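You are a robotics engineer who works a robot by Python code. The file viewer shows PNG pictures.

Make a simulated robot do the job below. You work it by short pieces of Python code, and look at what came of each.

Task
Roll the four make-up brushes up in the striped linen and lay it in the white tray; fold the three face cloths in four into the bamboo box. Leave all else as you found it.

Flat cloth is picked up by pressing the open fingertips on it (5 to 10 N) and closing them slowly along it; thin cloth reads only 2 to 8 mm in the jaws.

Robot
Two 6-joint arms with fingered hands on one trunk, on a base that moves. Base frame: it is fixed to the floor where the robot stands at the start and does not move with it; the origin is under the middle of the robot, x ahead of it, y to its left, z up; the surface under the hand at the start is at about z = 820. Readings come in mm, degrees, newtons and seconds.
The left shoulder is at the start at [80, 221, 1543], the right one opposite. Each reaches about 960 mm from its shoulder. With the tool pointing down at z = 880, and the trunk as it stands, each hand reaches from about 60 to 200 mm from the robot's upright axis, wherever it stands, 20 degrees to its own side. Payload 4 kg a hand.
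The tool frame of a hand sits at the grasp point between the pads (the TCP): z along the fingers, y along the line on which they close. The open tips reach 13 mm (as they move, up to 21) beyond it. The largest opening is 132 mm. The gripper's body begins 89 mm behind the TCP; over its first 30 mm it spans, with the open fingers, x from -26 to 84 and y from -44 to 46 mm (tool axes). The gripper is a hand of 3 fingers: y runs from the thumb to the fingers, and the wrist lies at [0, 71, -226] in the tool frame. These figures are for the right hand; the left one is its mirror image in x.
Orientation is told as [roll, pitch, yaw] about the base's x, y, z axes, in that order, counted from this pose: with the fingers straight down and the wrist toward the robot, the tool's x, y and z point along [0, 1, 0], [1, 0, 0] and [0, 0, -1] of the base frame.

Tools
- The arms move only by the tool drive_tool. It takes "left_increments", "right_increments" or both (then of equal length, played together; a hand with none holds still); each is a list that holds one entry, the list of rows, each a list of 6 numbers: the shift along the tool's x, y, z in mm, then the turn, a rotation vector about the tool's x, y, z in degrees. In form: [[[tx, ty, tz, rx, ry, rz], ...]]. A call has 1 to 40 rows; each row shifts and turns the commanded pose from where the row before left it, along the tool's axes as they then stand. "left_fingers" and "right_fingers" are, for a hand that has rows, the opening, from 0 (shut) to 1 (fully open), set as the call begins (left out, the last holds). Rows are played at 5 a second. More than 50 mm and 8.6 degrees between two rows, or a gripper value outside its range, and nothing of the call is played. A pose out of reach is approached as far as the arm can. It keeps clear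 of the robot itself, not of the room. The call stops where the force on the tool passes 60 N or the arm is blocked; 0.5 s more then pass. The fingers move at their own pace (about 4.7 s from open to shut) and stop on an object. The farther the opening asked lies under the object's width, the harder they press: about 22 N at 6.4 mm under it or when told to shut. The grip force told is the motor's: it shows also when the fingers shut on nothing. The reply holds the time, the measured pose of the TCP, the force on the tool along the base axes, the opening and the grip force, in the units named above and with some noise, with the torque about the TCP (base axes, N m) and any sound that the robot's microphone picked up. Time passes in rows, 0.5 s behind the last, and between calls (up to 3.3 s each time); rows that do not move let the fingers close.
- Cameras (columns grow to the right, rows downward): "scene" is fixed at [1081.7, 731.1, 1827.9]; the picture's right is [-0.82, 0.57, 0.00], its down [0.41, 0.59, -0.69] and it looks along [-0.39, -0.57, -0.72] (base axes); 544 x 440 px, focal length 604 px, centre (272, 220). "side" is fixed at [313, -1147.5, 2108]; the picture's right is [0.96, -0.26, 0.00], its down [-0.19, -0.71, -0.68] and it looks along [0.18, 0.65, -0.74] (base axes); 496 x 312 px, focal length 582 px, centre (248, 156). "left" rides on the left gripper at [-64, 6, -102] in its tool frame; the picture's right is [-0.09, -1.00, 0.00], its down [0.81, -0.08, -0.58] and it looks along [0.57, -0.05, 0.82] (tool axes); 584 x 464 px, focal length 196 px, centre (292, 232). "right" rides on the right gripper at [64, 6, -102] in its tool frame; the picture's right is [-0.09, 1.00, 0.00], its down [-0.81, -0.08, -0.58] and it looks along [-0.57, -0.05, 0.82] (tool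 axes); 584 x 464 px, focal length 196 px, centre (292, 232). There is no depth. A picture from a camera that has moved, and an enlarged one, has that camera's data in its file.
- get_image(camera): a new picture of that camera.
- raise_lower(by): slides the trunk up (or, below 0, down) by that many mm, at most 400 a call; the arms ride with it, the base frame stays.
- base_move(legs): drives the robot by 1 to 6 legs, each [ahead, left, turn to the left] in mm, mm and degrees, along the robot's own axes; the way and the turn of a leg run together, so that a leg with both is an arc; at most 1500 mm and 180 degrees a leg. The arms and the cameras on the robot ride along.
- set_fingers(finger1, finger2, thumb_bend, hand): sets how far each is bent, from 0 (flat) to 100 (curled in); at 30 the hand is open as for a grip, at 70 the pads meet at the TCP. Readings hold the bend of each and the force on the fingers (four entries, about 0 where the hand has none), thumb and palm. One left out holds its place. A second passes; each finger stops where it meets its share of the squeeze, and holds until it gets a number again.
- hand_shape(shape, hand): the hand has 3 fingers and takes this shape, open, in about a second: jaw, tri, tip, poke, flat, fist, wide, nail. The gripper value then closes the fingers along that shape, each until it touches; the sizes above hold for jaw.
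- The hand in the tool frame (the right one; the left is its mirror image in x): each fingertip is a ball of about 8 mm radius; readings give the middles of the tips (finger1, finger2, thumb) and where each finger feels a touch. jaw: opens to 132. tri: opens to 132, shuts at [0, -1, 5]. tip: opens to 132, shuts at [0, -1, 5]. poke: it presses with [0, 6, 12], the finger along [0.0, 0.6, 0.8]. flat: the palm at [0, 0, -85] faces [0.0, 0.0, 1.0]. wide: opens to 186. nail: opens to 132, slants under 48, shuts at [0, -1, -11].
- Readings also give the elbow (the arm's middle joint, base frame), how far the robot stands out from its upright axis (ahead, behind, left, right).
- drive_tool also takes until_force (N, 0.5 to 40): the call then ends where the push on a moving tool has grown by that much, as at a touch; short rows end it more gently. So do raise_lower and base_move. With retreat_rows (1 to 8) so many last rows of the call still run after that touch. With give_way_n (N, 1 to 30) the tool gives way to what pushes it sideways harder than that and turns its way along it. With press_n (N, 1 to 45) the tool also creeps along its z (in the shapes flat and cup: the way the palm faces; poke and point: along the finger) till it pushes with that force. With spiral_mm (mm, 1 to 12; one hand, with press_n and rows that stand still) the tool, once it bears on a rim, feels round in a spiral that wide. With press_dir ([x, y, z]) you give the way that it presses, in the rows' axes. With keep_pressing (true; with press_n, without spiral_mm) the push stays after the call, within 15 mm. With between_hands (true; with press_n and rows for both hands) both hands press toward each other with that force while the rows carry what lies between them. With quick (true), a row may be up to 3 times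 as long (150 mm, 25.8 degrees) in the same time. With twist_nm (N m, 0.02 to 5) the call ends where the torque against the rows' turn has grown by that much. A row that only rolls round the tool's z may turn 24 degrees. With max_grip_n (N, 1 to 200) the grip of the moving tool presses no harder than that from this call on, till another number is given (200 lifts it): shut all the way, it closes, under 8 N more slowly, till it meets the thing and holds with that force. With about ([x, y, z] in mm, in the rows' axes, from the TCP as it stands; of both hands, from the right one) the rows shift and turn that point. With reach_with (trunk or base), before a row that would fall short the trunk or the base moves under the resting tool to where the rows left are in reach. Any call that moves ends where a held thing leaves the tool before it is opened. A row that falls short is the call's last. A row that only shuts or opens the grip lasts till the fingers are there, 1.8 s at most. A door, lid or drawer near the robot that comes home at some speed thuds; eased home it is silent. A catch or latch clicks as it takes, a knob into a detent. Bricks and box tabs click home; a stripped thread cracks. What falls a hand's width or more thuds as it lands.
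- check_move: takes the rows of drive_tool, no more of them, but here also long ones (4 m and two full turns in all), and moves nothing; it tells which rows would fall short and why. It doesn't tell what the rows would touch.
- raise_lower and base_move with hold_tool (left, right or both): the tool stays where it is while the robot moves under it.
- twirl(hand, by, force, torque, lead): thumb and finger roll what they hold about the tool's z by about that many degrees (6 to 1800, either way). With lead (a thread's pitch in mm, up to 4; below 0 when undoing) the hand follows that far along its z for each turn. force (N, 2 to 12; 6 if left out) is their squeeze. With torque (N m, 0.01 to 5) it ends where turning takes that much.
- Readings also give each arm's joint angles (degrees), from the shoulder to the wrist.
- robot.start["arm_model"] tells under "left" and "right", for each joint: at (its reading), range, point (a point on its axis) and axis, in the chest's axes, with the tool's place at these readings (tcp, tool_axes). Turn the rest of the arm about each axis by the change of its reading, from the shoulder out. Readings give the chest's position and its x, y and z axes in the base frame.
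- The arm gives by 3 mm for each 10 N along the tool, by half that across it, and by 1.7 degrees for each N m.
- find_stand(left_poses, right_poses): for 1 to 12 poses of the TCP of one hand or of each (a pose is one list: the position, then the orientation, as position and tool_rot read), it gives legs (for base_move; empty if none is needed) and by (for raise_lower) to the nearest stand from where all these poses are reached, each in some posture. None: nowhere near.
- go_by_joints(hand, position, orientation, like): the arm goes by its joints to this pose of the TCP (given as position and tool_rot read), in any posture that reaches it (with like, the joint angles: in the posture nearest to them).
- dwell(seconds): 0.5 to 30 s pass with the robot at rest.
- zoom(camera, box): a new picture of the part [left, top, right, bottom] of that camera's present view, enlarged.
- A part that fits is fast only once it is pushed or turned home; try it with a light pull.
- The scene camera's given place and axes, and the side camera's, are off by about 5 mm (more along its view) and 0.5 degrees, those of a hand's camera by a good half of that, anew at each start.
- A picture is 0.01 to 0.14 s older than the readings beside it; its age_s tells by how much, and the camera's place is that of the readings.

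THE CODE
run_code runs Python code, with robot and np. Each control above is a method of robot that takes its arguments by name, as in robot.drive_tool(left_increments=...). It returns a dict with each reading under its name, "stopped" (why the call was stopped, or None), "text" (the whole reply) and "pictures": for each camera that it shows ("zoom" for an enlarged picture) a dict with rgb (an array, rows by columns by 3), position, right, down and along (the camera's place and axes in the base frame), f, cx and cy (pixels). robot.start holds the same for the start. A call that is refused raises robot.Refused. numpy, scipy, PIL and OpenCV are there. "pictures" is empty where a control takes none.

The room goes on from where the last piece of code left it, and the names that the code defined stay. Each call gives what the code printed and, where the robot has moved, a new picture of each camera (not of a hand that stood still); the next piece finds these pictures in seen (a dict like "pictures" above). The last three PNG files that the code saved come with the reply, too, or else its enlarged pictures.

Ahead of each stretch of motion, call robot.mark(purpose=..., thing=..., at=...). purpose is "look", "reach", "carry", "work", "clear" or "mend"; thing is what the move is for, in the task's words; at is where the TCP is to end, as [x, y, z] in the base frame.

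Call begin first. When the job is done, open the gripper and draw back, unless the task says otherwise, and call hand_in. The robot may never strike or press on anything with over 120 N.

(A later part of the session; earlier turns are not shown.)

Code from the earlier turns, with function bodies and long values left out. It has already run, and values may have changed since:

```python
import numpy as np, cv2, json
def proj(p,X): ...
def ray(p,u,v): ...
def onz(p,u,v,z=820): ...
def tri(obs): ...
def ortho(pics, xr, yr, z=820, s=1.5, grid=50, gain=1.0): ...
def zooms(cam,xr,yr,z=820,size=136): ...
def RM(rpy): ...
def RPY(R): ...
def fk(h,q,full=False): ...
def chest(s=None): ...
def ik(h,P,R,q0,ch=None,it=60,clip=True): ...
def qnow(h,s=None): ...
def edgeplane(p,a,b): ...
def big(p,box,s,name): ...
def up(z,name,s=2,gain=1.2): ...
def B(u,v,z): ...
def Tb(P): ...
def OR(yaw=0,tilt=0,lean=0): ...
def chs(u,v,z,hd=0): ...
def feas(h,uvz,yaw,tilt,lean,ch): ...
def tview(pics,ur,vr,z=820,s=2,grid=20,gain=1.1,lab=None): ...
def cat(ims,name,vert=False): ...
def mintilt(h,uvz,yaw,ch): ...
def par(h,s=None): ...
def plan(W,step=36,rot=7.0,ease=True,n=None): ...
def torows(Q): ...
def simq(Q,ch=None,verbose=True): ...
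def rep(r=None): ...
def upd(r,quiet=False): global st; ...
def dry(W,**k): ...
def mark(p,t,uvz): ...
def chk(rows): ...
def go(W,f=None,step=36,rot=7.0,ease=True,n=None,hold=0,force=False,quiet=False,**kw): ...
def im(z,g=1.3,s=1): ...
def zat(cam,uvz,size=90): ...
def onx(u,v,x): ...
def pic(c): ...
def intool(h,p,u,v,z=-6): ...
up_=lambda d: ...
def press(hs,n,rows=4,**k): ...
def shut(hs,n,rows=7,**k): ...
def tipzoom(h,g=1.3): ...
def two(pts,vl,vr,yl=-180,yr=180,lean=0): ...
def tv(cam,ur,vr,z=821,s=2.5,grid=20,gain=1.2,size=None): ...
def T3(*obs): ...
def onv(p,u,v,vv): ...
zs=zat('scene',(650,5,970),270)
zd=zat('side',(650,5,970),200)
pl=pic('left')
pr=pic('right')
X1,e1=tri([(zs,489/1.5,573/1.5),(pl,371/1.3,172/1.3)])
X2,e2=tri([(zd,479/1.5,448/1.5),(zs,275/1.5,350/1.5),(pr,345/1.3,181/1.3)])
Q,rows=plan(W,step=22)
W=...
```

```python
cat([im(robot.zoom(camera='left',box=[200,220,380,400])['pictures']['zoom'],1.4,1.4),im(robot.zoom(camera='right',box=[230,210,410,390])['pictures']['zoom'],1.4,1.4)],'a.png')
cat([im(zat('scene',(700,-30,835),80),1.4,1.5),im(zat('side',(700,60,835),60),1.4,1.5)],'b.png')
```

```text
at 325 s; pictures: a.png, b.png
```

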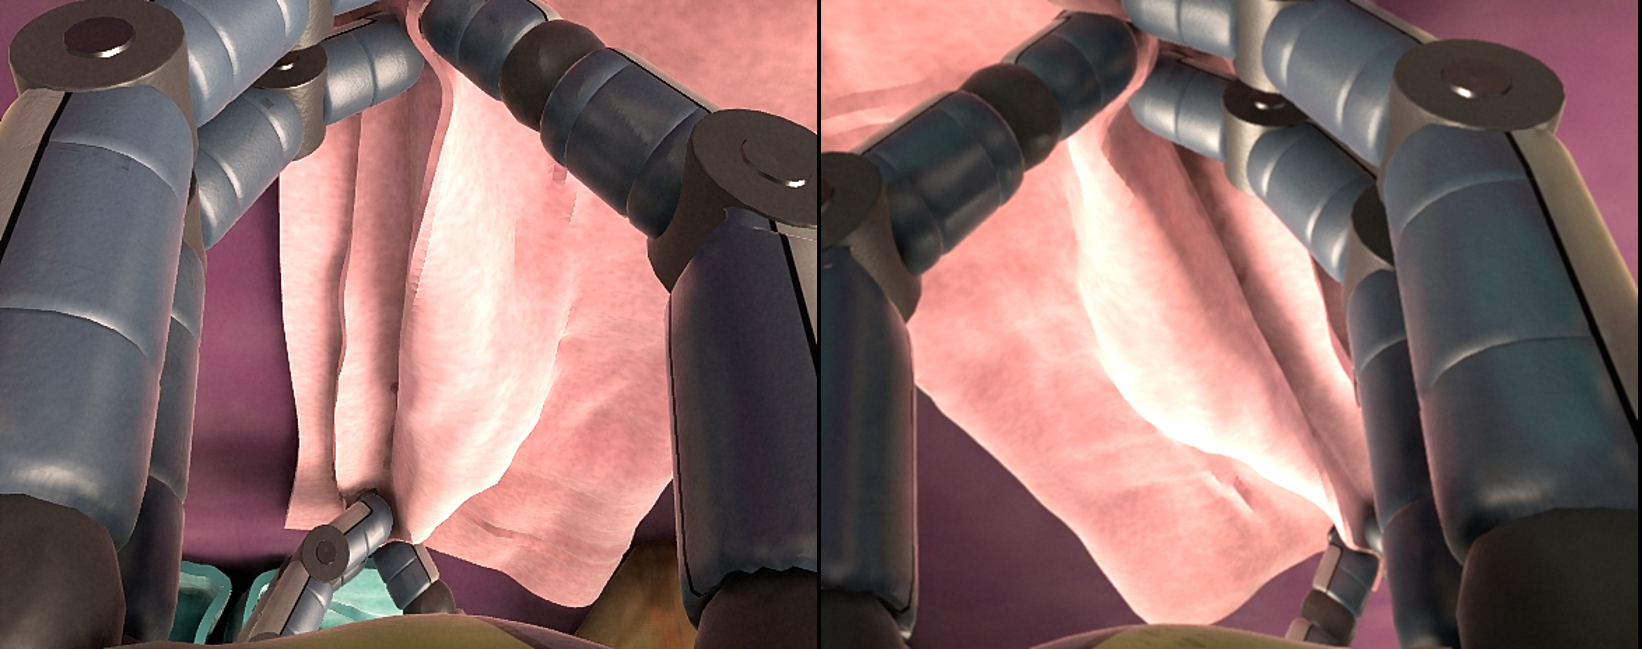

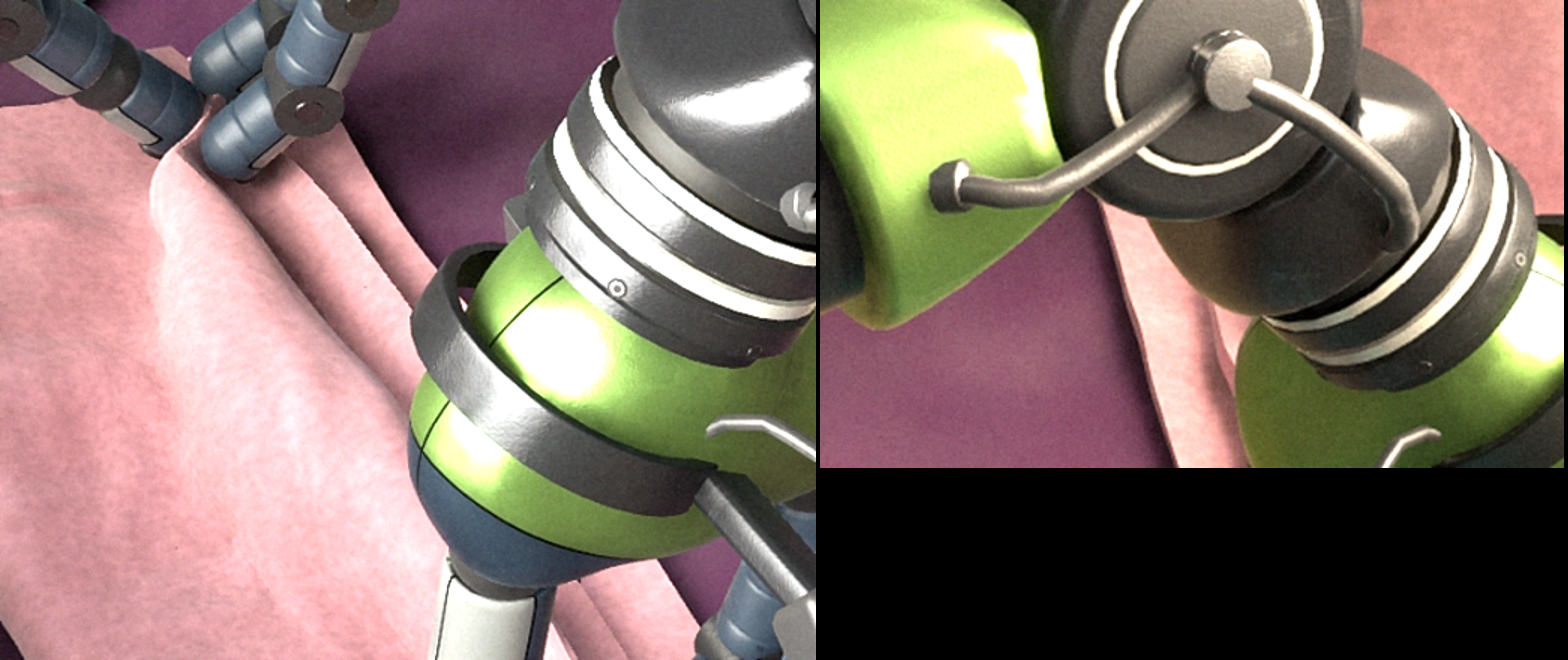

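```python
mark('clear','pink face cloth',(716,-111,845))
r=go({'left':[(705,114,844,-178,0,0)],'right':[(715,-111,845,166,0,0)]},f={'left':34,'right':34},n=5,ease=False)
cat([im(zat('scene',(745,0,835),190),1.3,1.5),im(zat('side',(745,0,835),130),1.3,1.5)],'a.png')
cat([tipzoom('left'),tipzoom('right')],'b.png')
cat([tv('scene',(500,770),(-390,-140),z=824,s=2.8,gain=1.2),tv('side',(500,770),(-390,-140),z=824,s=2.8,gain=1.2)],'c.png')
```

```text
t 326.5 stopped: None | chest [ 180.  -15. 1442.]
  left [ 704.9  113.8  843.5 -177.8   -0.3   -0. ] F [-0.7, 0.6, -0.1] w 33.8 g 0.1 ff [0.0, 0.0, 0.0, 0.0, 0.1] q [-14.0, 1.0, 96.0, -12.0, -59.0, -161.0]
  right [ 715.1 -111.9  843.7  165.9   -0.     0. ] F [0.2, -0.1, 0.6] w 28.4 g 2.5 ff [0.0, 0.1, 0.0, 0.0, 0.0] q [-20.0, 5.0, 91.0, -24.0, -63.0, -141.0]
at 327 s; pictures: scene, right, left, side, a.png, b.png, c.png
```

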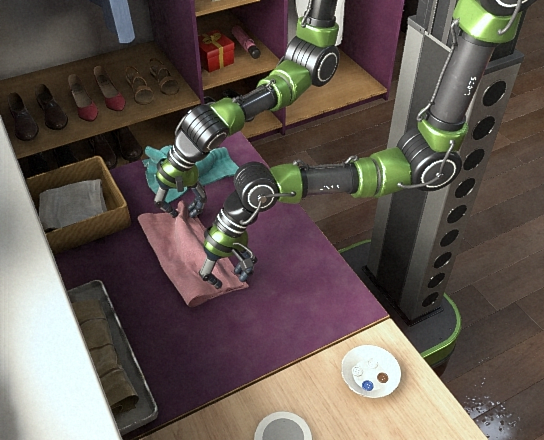

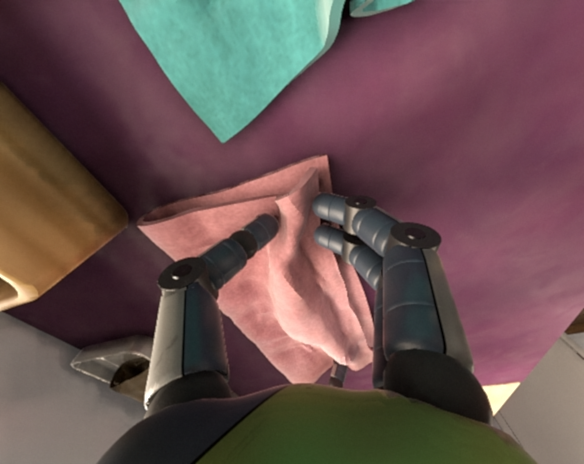

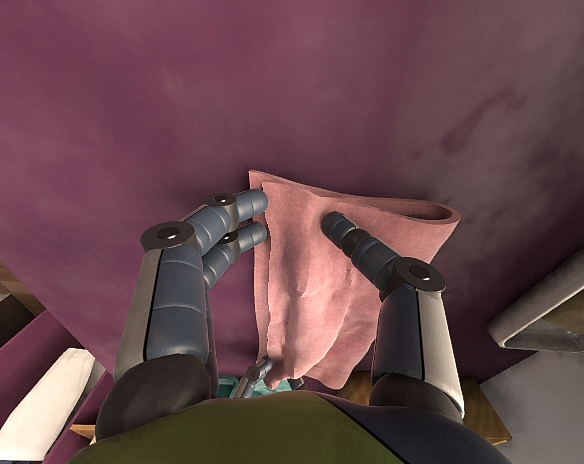

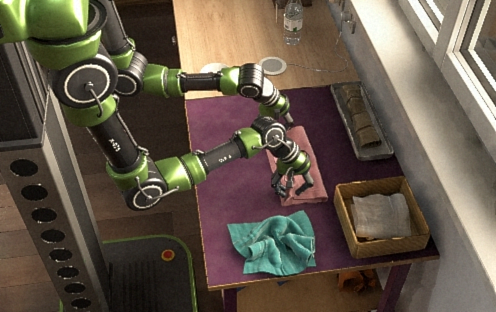

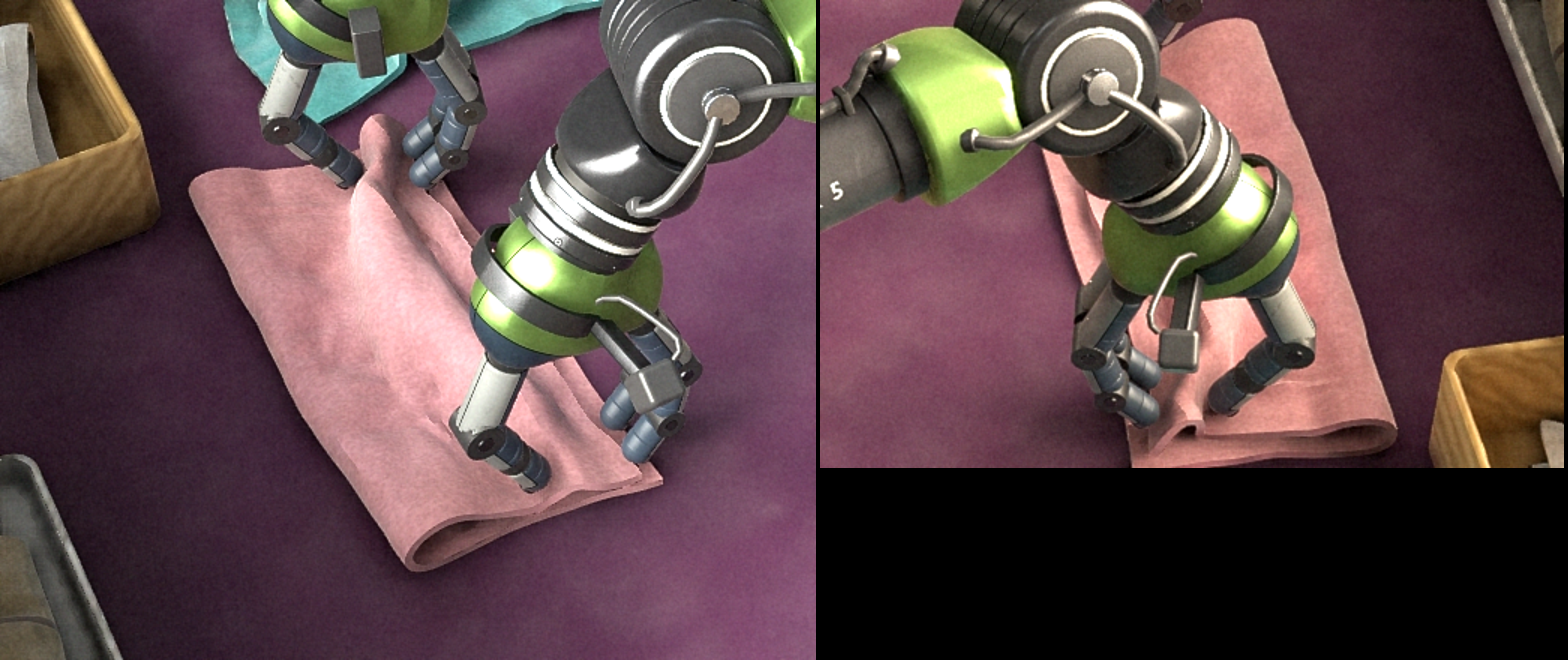

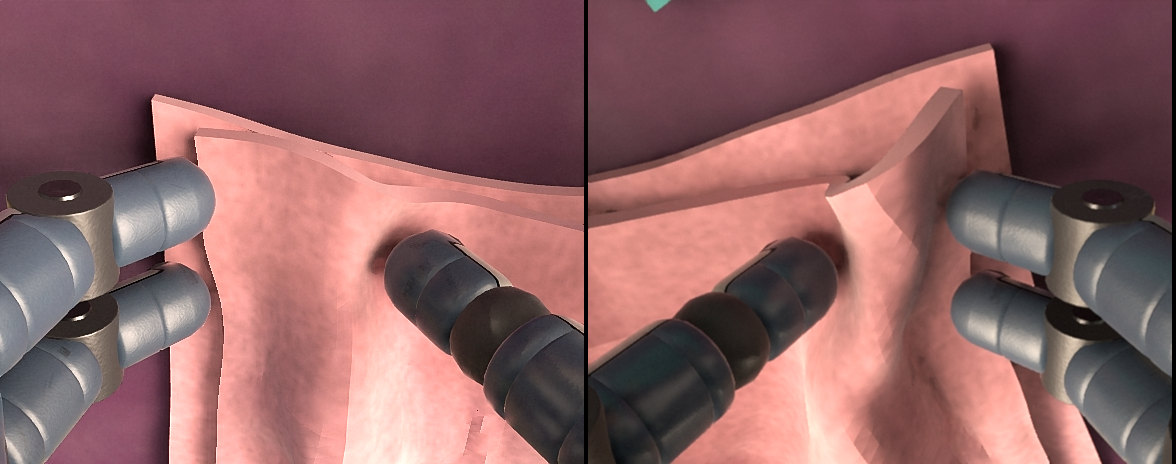

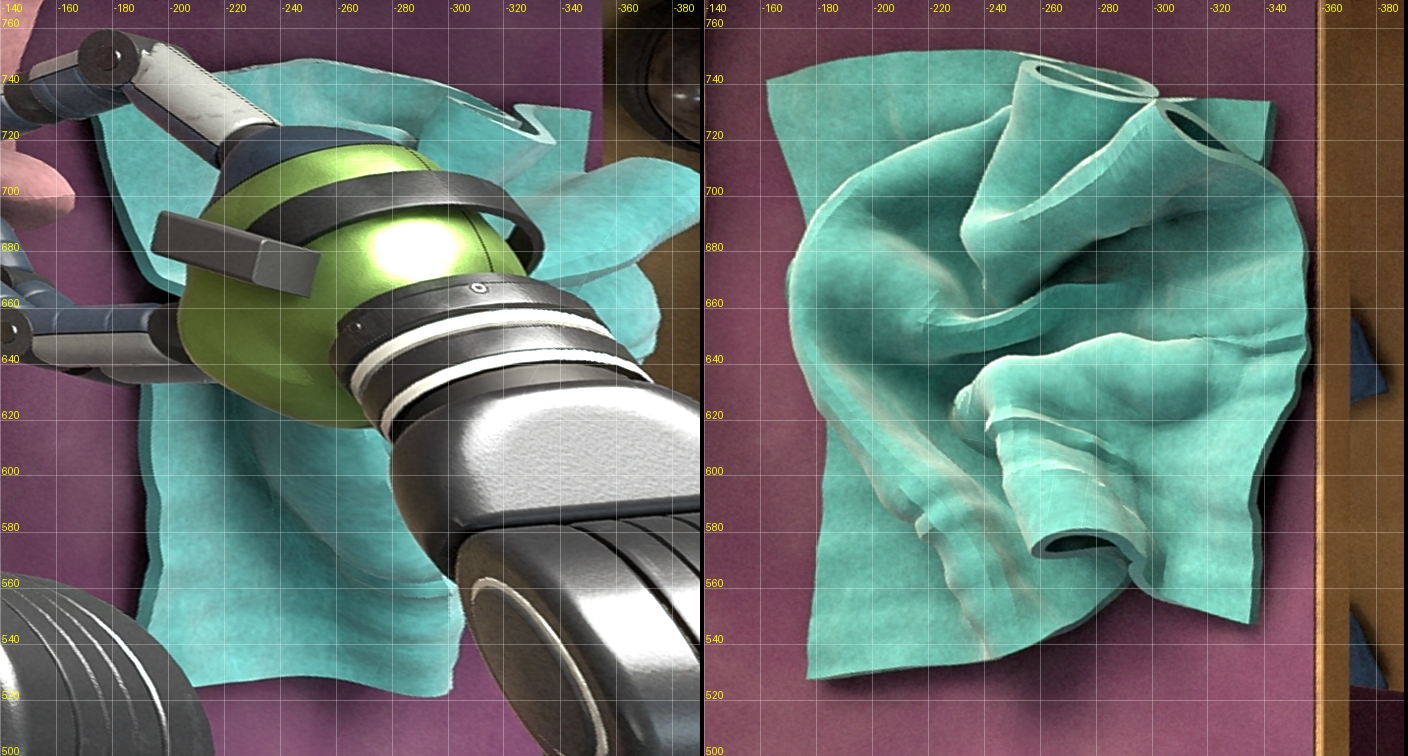

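```python
W={'left':[(705,115,870,-178,0,0),(715,175,910,-173,0,0),(725,235,925,-164,0,0)],
   'right':[(715,-111,872,165,0,0),(735,-45,895,125,1,0),(748,14,882,92,0,0)]}
Q,rows=plan(W,step=30,rot=7.8)
print(chk(rows)[:100])
if simq(Q):
    mark('reach','pink face cloth, middle of the strip',(748,14,882))
    r=go(W,step=30,rot=7.8)
    cat([tv('scene',(650,850),(-180,160),z=828,s=2.2,gain=1.3),tv('side',(650,850),(-180,160),z=828,s=2.2,gain=1.3)],'a.png')
    cat([tv('right',(650,850),(-180,160),z=828,s=2.2,gain=1.3),im(pic('right'),1.3,1)],'b.png')
```

```text
every row is in reach
left fingertips at the last pose, as now bent (base frame): [[720.0, 162.0, 91
left 14 rows; margins [ 93.  67.  41. 152.  44.   5.] err 0.0 end [   2.    4.  105.  -10.  -71. -165.] maxstep 3.0
right 14 rows; margins [ 74.  71.  51. 123.   7.  30.] err 0.0 end [ -33.   35.   53.  -35. -108.  -64.] maxstep 8.0
t 327.7 stopped: stopped in row 3 (right hand): the held thing left the tool; the commanded pose is now the measured one | chest [ 180.  -15. 1442.]
  left [ 705.4  118.9  879.6 -177.9    0.4    0.2] F [-0.6, 0.4, -0.7] w 33.5 g 0.1 ff [0.1, 0.0, 0.1, 0.1, 0.0] q [-13.0, 1.0, 102.0, -12.0, -64.0, -163.0]
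  right [ 715.9 -107.3  878.9  162.5   -0.     0. ] F [-0.1, -0.1, 0.1] w 35.3 g 0.0 ff [0.0, 0.0, 0.0, 0.0, 0.0] q [-21.0, 6.0, 96.0, -25.0, -70.0, -140.0]
at 328 s; pictures: scene, right, left, side, a.png, b.png
```

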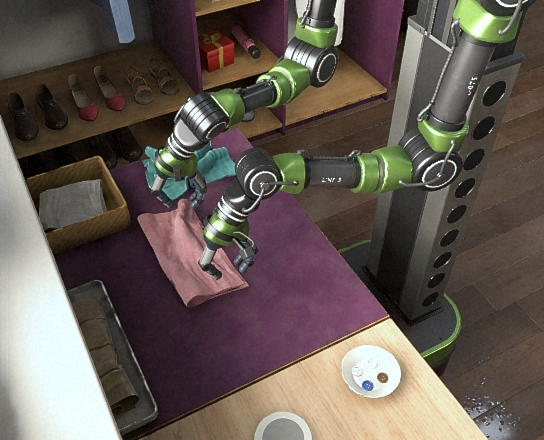

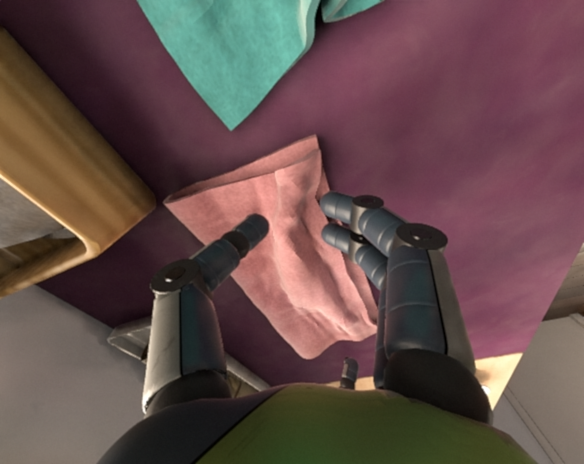

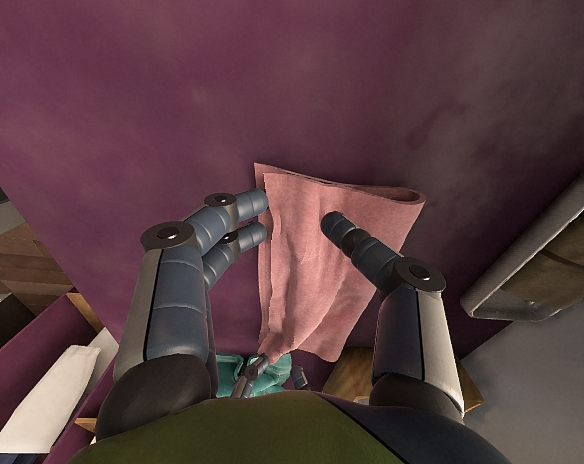

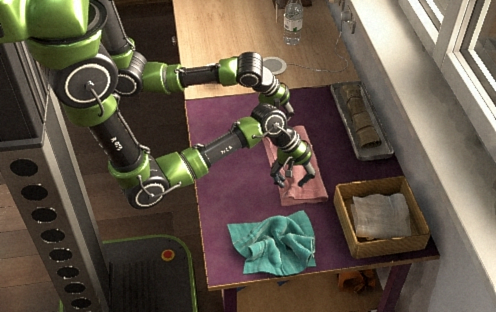

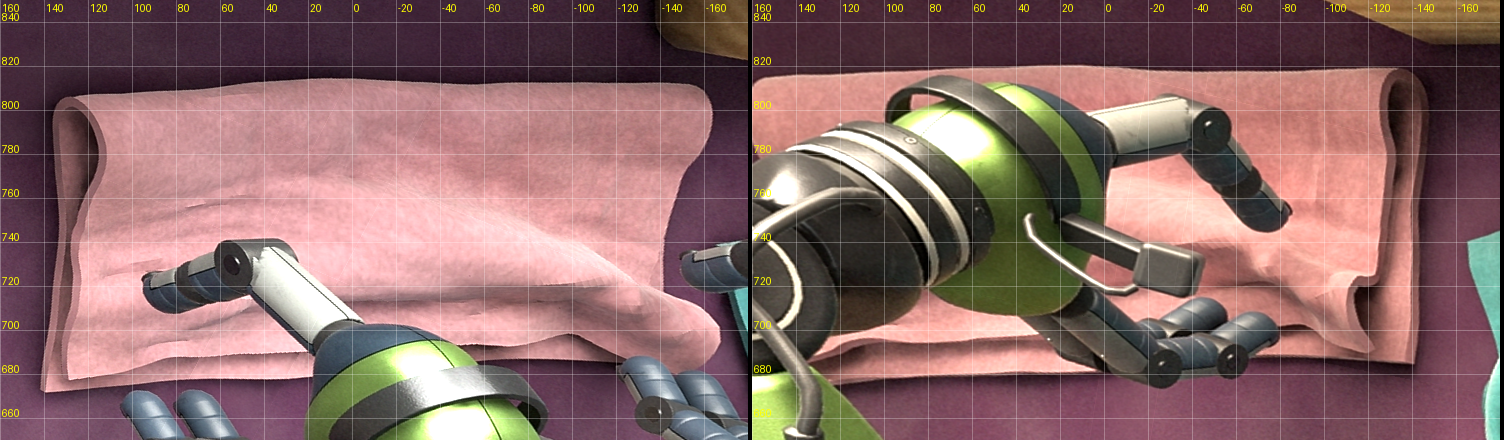

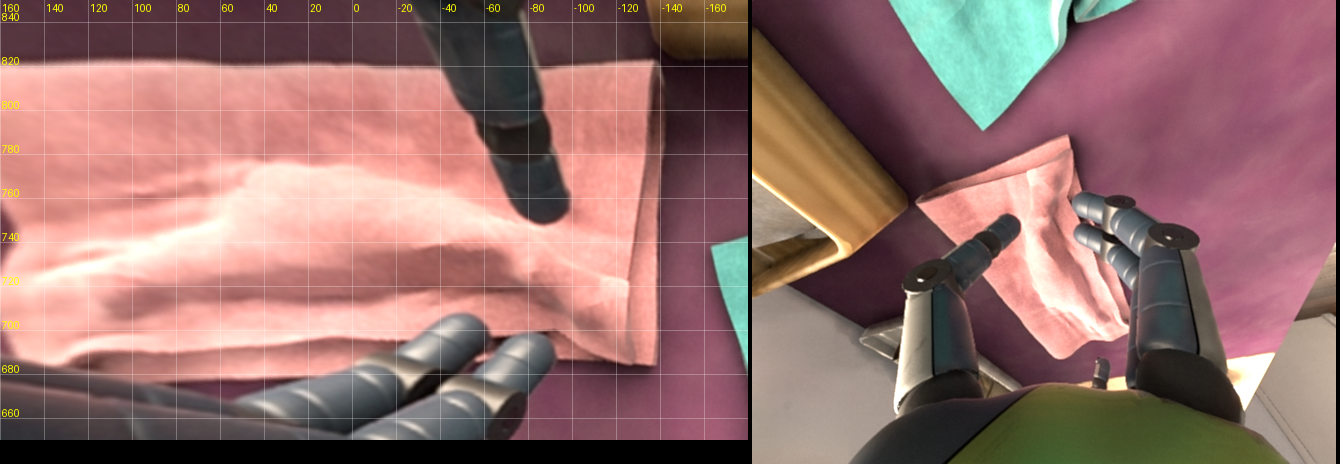

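```python
W={'left':[(715,180,910,-173,0,0),(724,230,924,-165,0,0),(725,235,925,-164,0,0)],
   'right':[(735,-40,892,124,1,0),(747,14,872,94,0,0),(747,15.5,844,91.5,0,0)]}
mark('reach','pink face cloth, middle of the strip',(747,15.5,842))
r=go(W,f={'right':45},step=22,rot=7.5)
press(['right'],8,rows=2)
shut(['right'],8,rows=8)
cat([im(zat('scene',(745,0,835),190),1.3,1.5),im(zat('side',(745,0,835),130),1.3,1.5)],'a.png')
```

```text
t 331.4 stopped: None | chest [ 181.  -14. 1442.]
  left [ 725.2  234.8  924.5 -164.     0.2   -0.2] F [-0.7, -0.2, -1.2] w 33.5 g 0.0 ff [0.1, 0.0, 0.0, 0.0, 0.1] q [2.0, 4.0, 106.0, -10.0, -71.0, -165.0]
  right [747.3  16.  844.   91.7   0.1  -0.2] F [0.2, -0.1, 1.1] w 46.4 g 0.1 ff [0.0, 0.0, 0.1, 0.0, 0.1] q [-34.0, 36.0, 45.0, -34.0, -102.0, -59.0]
t 332.2 stopped: None | chest [ 181.  -14. 1442.]
  left [ 725.1  234.8  924.4 -164.1    0.1   -0.2] F [-0.6, -0.4, -1.1] w 33.5 g 0.2 ff [0.0, 0.0, 0.0, 0.0, 0.0] q [2.0, 4.0, 106.0, -10.0, -71.0, -165.0]
  right [746.7  16.1 841.2  91.7   0.1  -0.2] F [1.0, 0.3, 1.7] w 46.4 g 0.0 ff [0.1, 0.0, 0.1, 0.0, 0.0] q [-34.0, 36.0, 44.0, -34.0, -102.0, -59.0]
t 336.5 stopped: None | chest [ 180.  -14. 1442.]
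  left [ 724.9  234.9  924.6 -164.     0.2   -0.2] F [-0.6, -0.4, -1.0] w 33.5 g 0.0 ff [0.0, 0.0, 0.0, 0.0, 0.1] q [2.0, 4.0, 106.0, -10.0, -71.0, -165.0]
  right [747.   16.8 838.5  91.7   0.2  -0.1] F [0.4, 0.9, 7.8] w 5.8 g 21.6 ff [0.0, 0.0, 0.0, 0.1, 0.0] q [-34.0, 37.0, 43.0, -34.0, -101.0, -58.0]
at 337 s; pictures: scene, right, left, side, a.png
```

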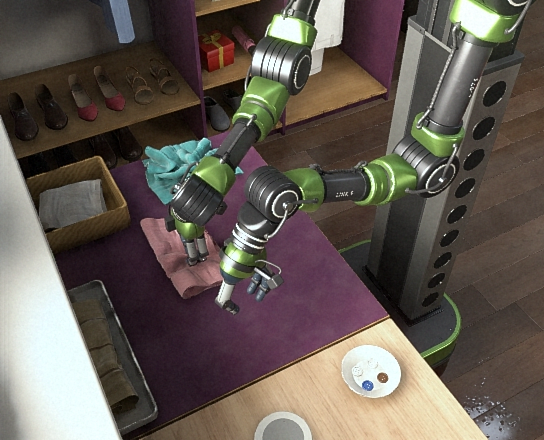

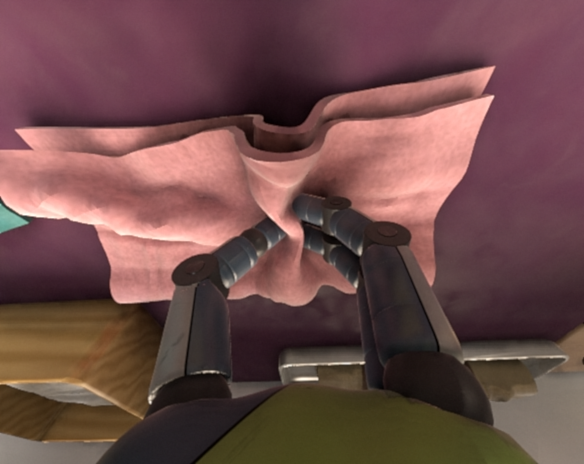

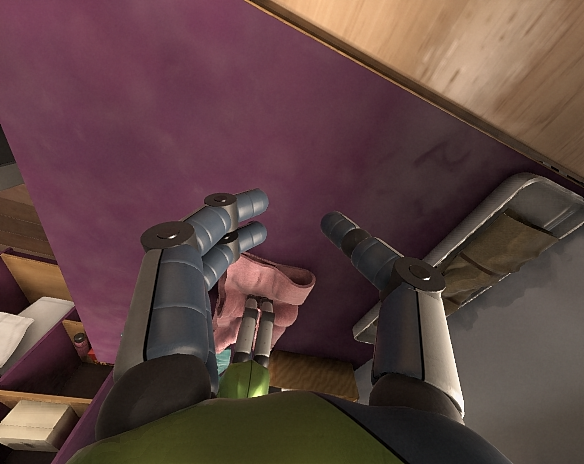

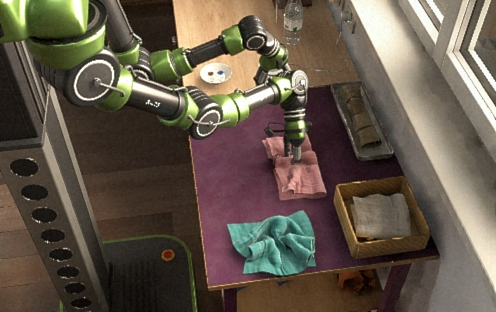

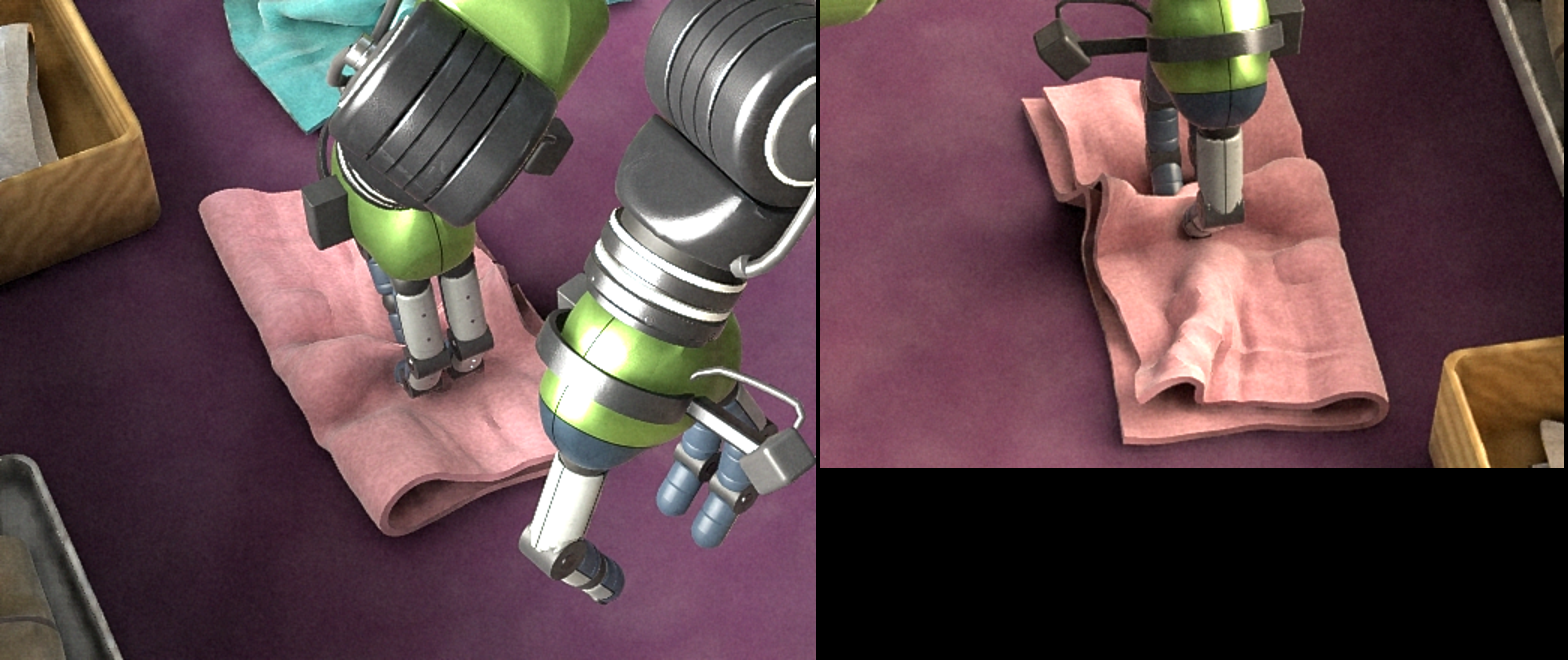

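```python
W={'right':[(747,14,880,94,2,0),(748,5,935,106,5,0),(752,-35,1005,132,5,0),(768,-140,1035,156,5,0),(785,-238,1020,168,5,0)]}
Q,rows=plan(W,step=26)
print(chk(rows)[:100])
if simq(Q):
    mark('work','pink face cloth: second fold',(785,-238,1020))
    r=go(W,step=26)
    zd=zat('side',(785,-238,950),110);zs=zat('scene',(785,-238,950),150)
    cat([im(zd,1.3,1.5),im(zs,1.3,1.5)],'b.png')
    im(pic('right'),1.2,1.3).save('a.png')
```

```text
every row is in reach
right fingertips at the last pose, as now bent (base frame): [[743.0, -334.0, 
right 17 rows; margins [ 73.  81.  38. 120.   7.   4.] err 0.0 end [  -2.   15.  107.   -9.  -78. -168.] maxstep 9.0
t 340.5 stopped: None | chest [ 181.  -15. 1442.]
  left [ 724.9  234.2  924.9 -164.     0.2   -0.2] F [-1.4, 0.1, -0.3] w 33.5 g 0.1 ff [0.1, 0.0, 0.1, 0.0, 0.0] q [2.0, 4.0, 106.0, -10.0, -71.0, -166.0]
  right [ 784.2 -240.7 1015.9  167.6    4.9    0.1] F [0.2, -0.7, -0.1] w 4.7 g 21.9 ff [0.0, 0.0, 0.1, 0.1, 0.0] q [-2.0, 14.0, 108.0, -9.0, -78.0, -168.0]
at 341 s; pictures: scene, right, side, b.png, a.png
```

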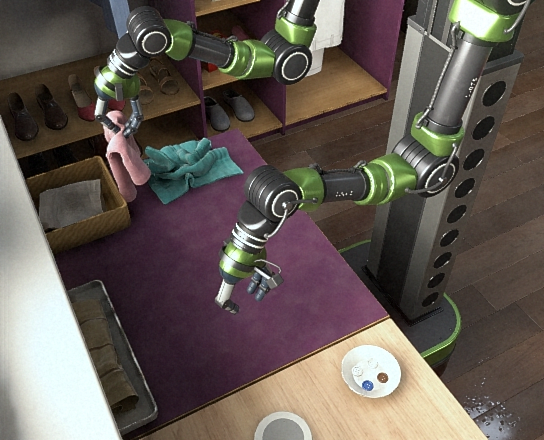

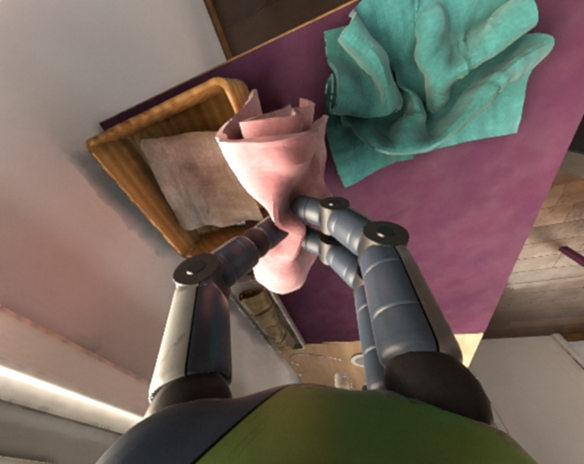

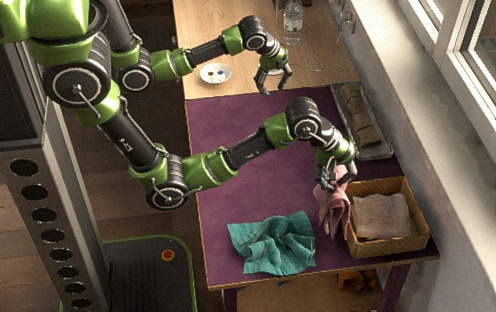

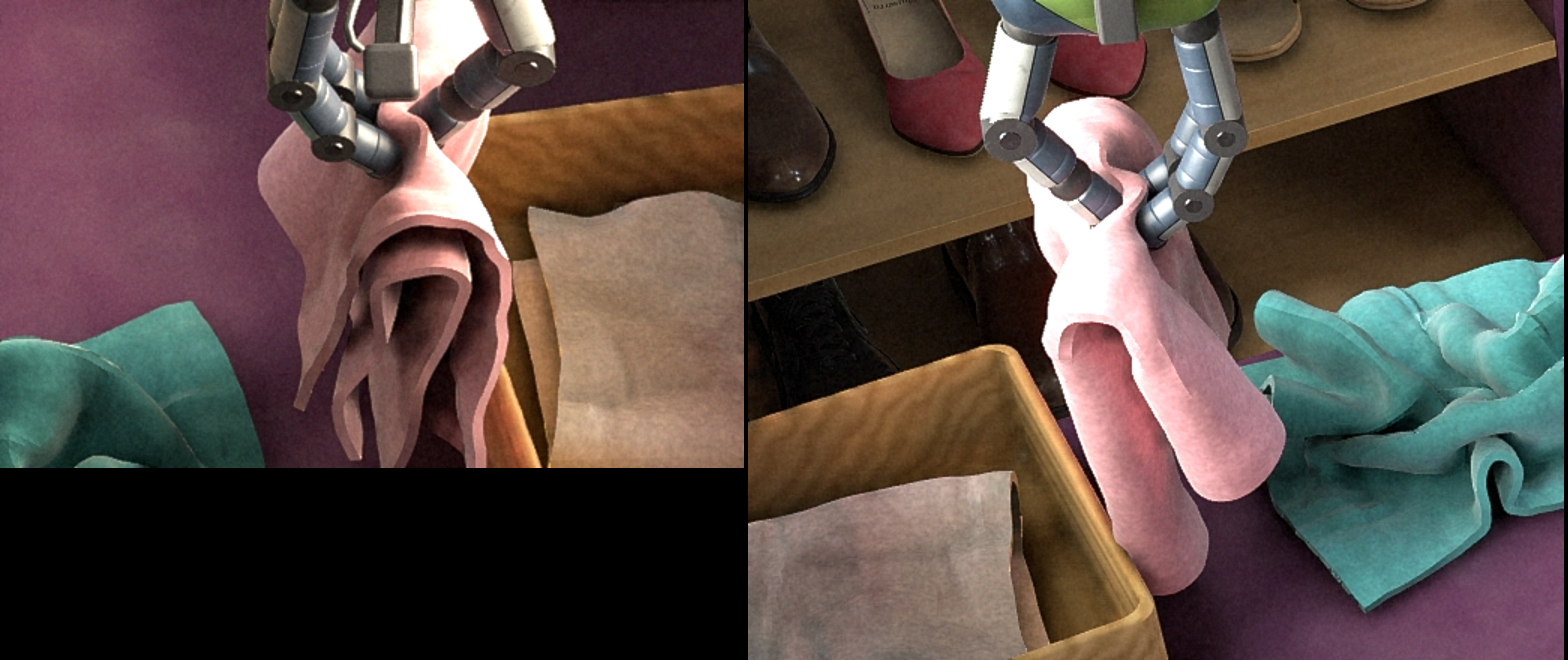

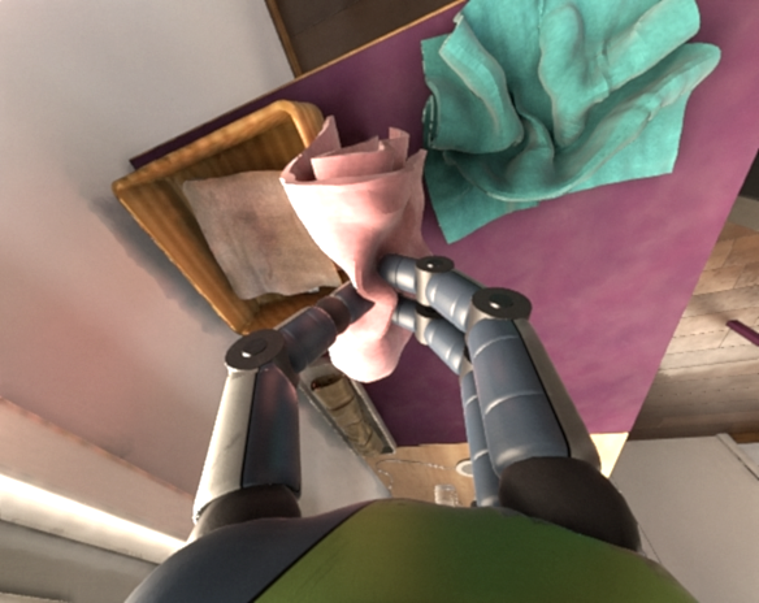

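```python
W={'right':[(805,-242,992,168,5,0),(835,-242,970,168,6,0),(868,-242,956,169,7,0),(893,-243,930,170,8,0),(910,-243,903,170,8,0),(932,-244,888,171,8,0),(964,-244,883,171,9,0)]}
Q,rows=plan(W,step=18)
if simq(Q):
    mark('carry','folded pink face cloth into the bamboo box',(964,-244,883))
    r=go(W,step=18)
    cat([im(zat('side',(930,-250,870),100),1.9,1.5),im(zat('scene',(930,-220,870),120),1.9,1.5)],'b.png')
    im(pic('right'),1.5,1.5).save('a.png')
```

```text
right 15 rows; margins [105.  81.  39. 153.  39.   5.] err 0.0 end [  -1.   41.   41.  -11.  -33. -164.] maxstep 7.0
t 344.6 stopped: None | chest [ 181.  -15. 1442.]
  left [ 724.7  234.2  924.9 -164.1    0.2   -0.2] F [-1.1, 0.3, -0.4] w 33.5 g 0.0 ff [0.1, 0.0, 0.0, 0.1, 0.0] q [2.0, 4.0, 106.0, -10.0, -71.0, -166.0]
  right [ 963.4 -243.1  883.6  171.     8.7    0. ] F [-1.4, -0.7, 1.0] w 4.7 g 21.8 ff [0.1, 0.0, 0.0, 0.0, 0.0] q [-1.0, 39.0, 44.0, -10.0, -35.0, -164.0]
at 345 s; pictures: scene, right, side, b.png, a.png
```

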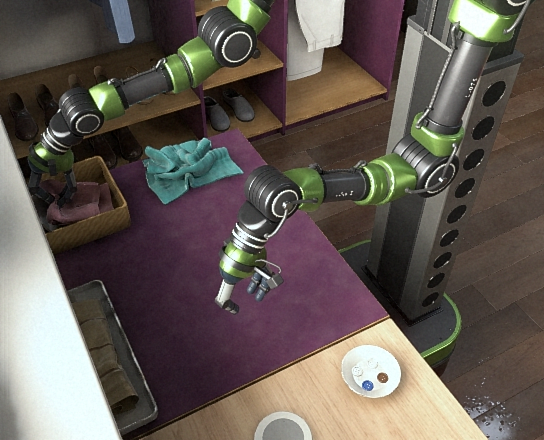

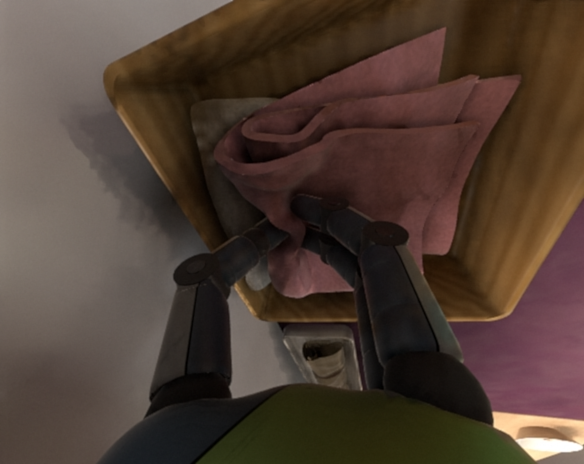

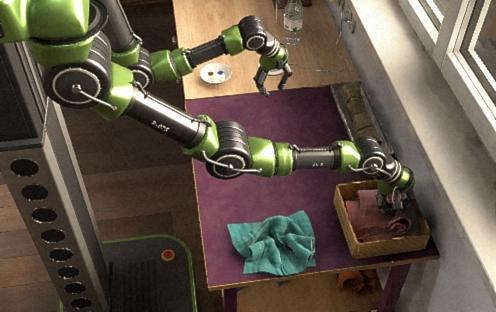

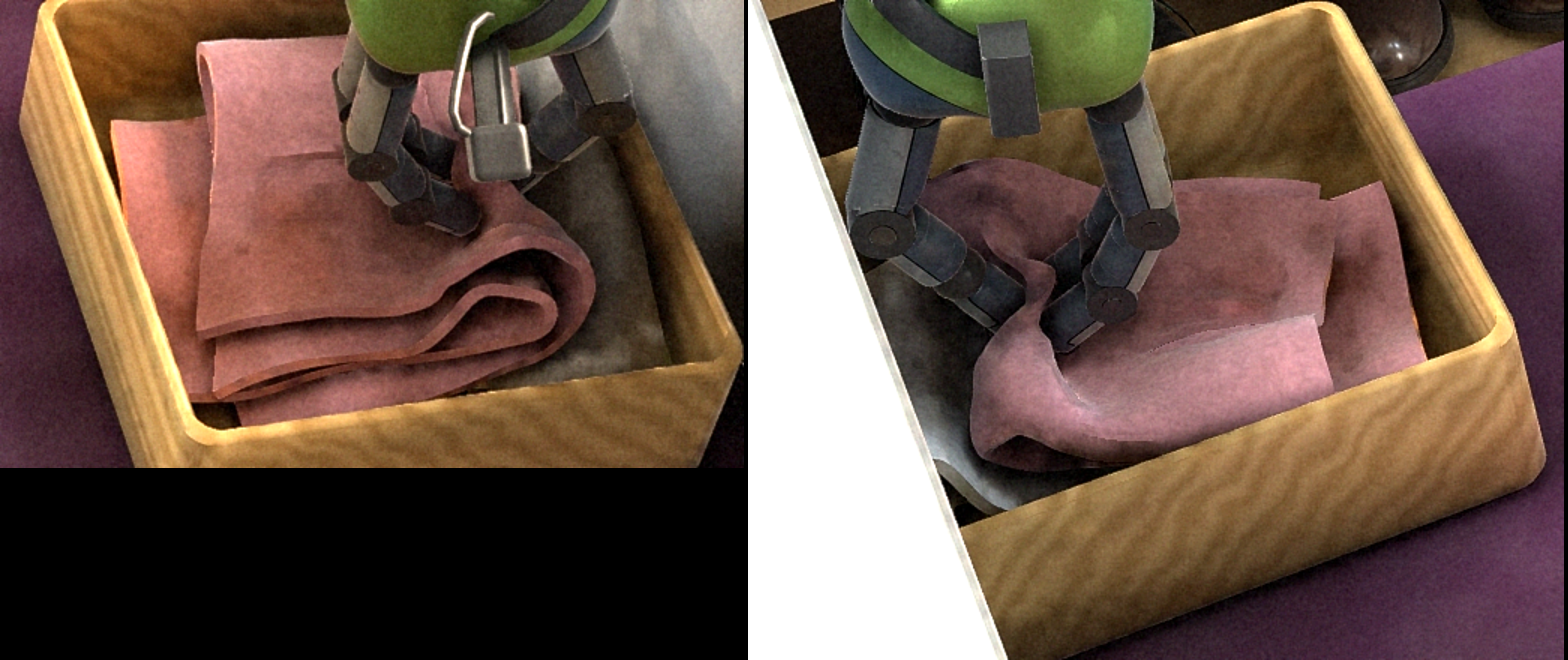

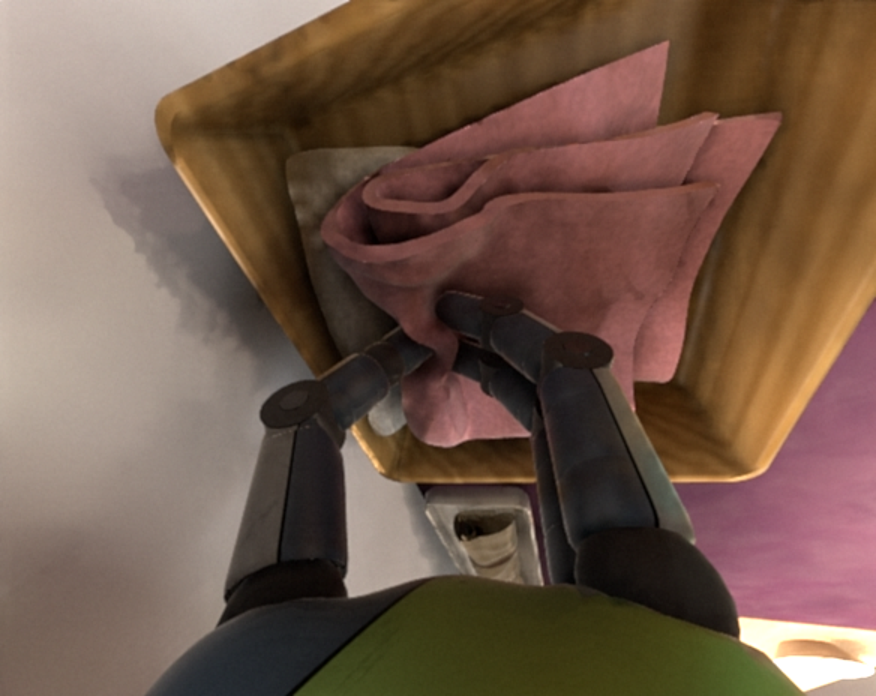

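```python
mark('clear','folded pink face cloth in the bamboo box',(972,-244,897))
r=go({'right':[(972,-244,897,171,11,0)]},f={'right':36},n=6,ease=False)
cat([im(zat('side',(930,-250,870),100),1.9,1.5),im(zat('scene',(930,-220,870),120),1.9,1.5)],'b.png')
im(pic('right'),1.5,1.5).save('a.png')
cat([tv('scene',(500,770),(-390,-140),z=824,s=2.8,gain=1.2),tv('side',(500,770),(-390,-140),z=824,s=2.8,gain=1.2)],'c.png')
```

```text
t 346.7 stopped: None | chest [ 182.  -15. 1442.]
  left [ 724.9  234.3  924.8 -164.     0.2   -0.2] F [-1.1, 0.2, -0.3] w 33.5 g 0.0 ff [0.0, 0.0, 0.1, 0.0, 0.0] q [2.0, 4.0, 106.0, -10.0, -71.0, -166.0]
  right [ 972.3 -244.4  896.1  171.1   10.8   -0.2] F [0.4, -1.0, 0.7] w 37.1 g 0.1 ff [0.0, 0.0, 0.0, 0.0, 0.1] q [-1.0, 39.0, 46.0, -11.0, -35.0, -164.0]
at 347 s; pictures: scene, right, side, b.png, a.png, c.png
```

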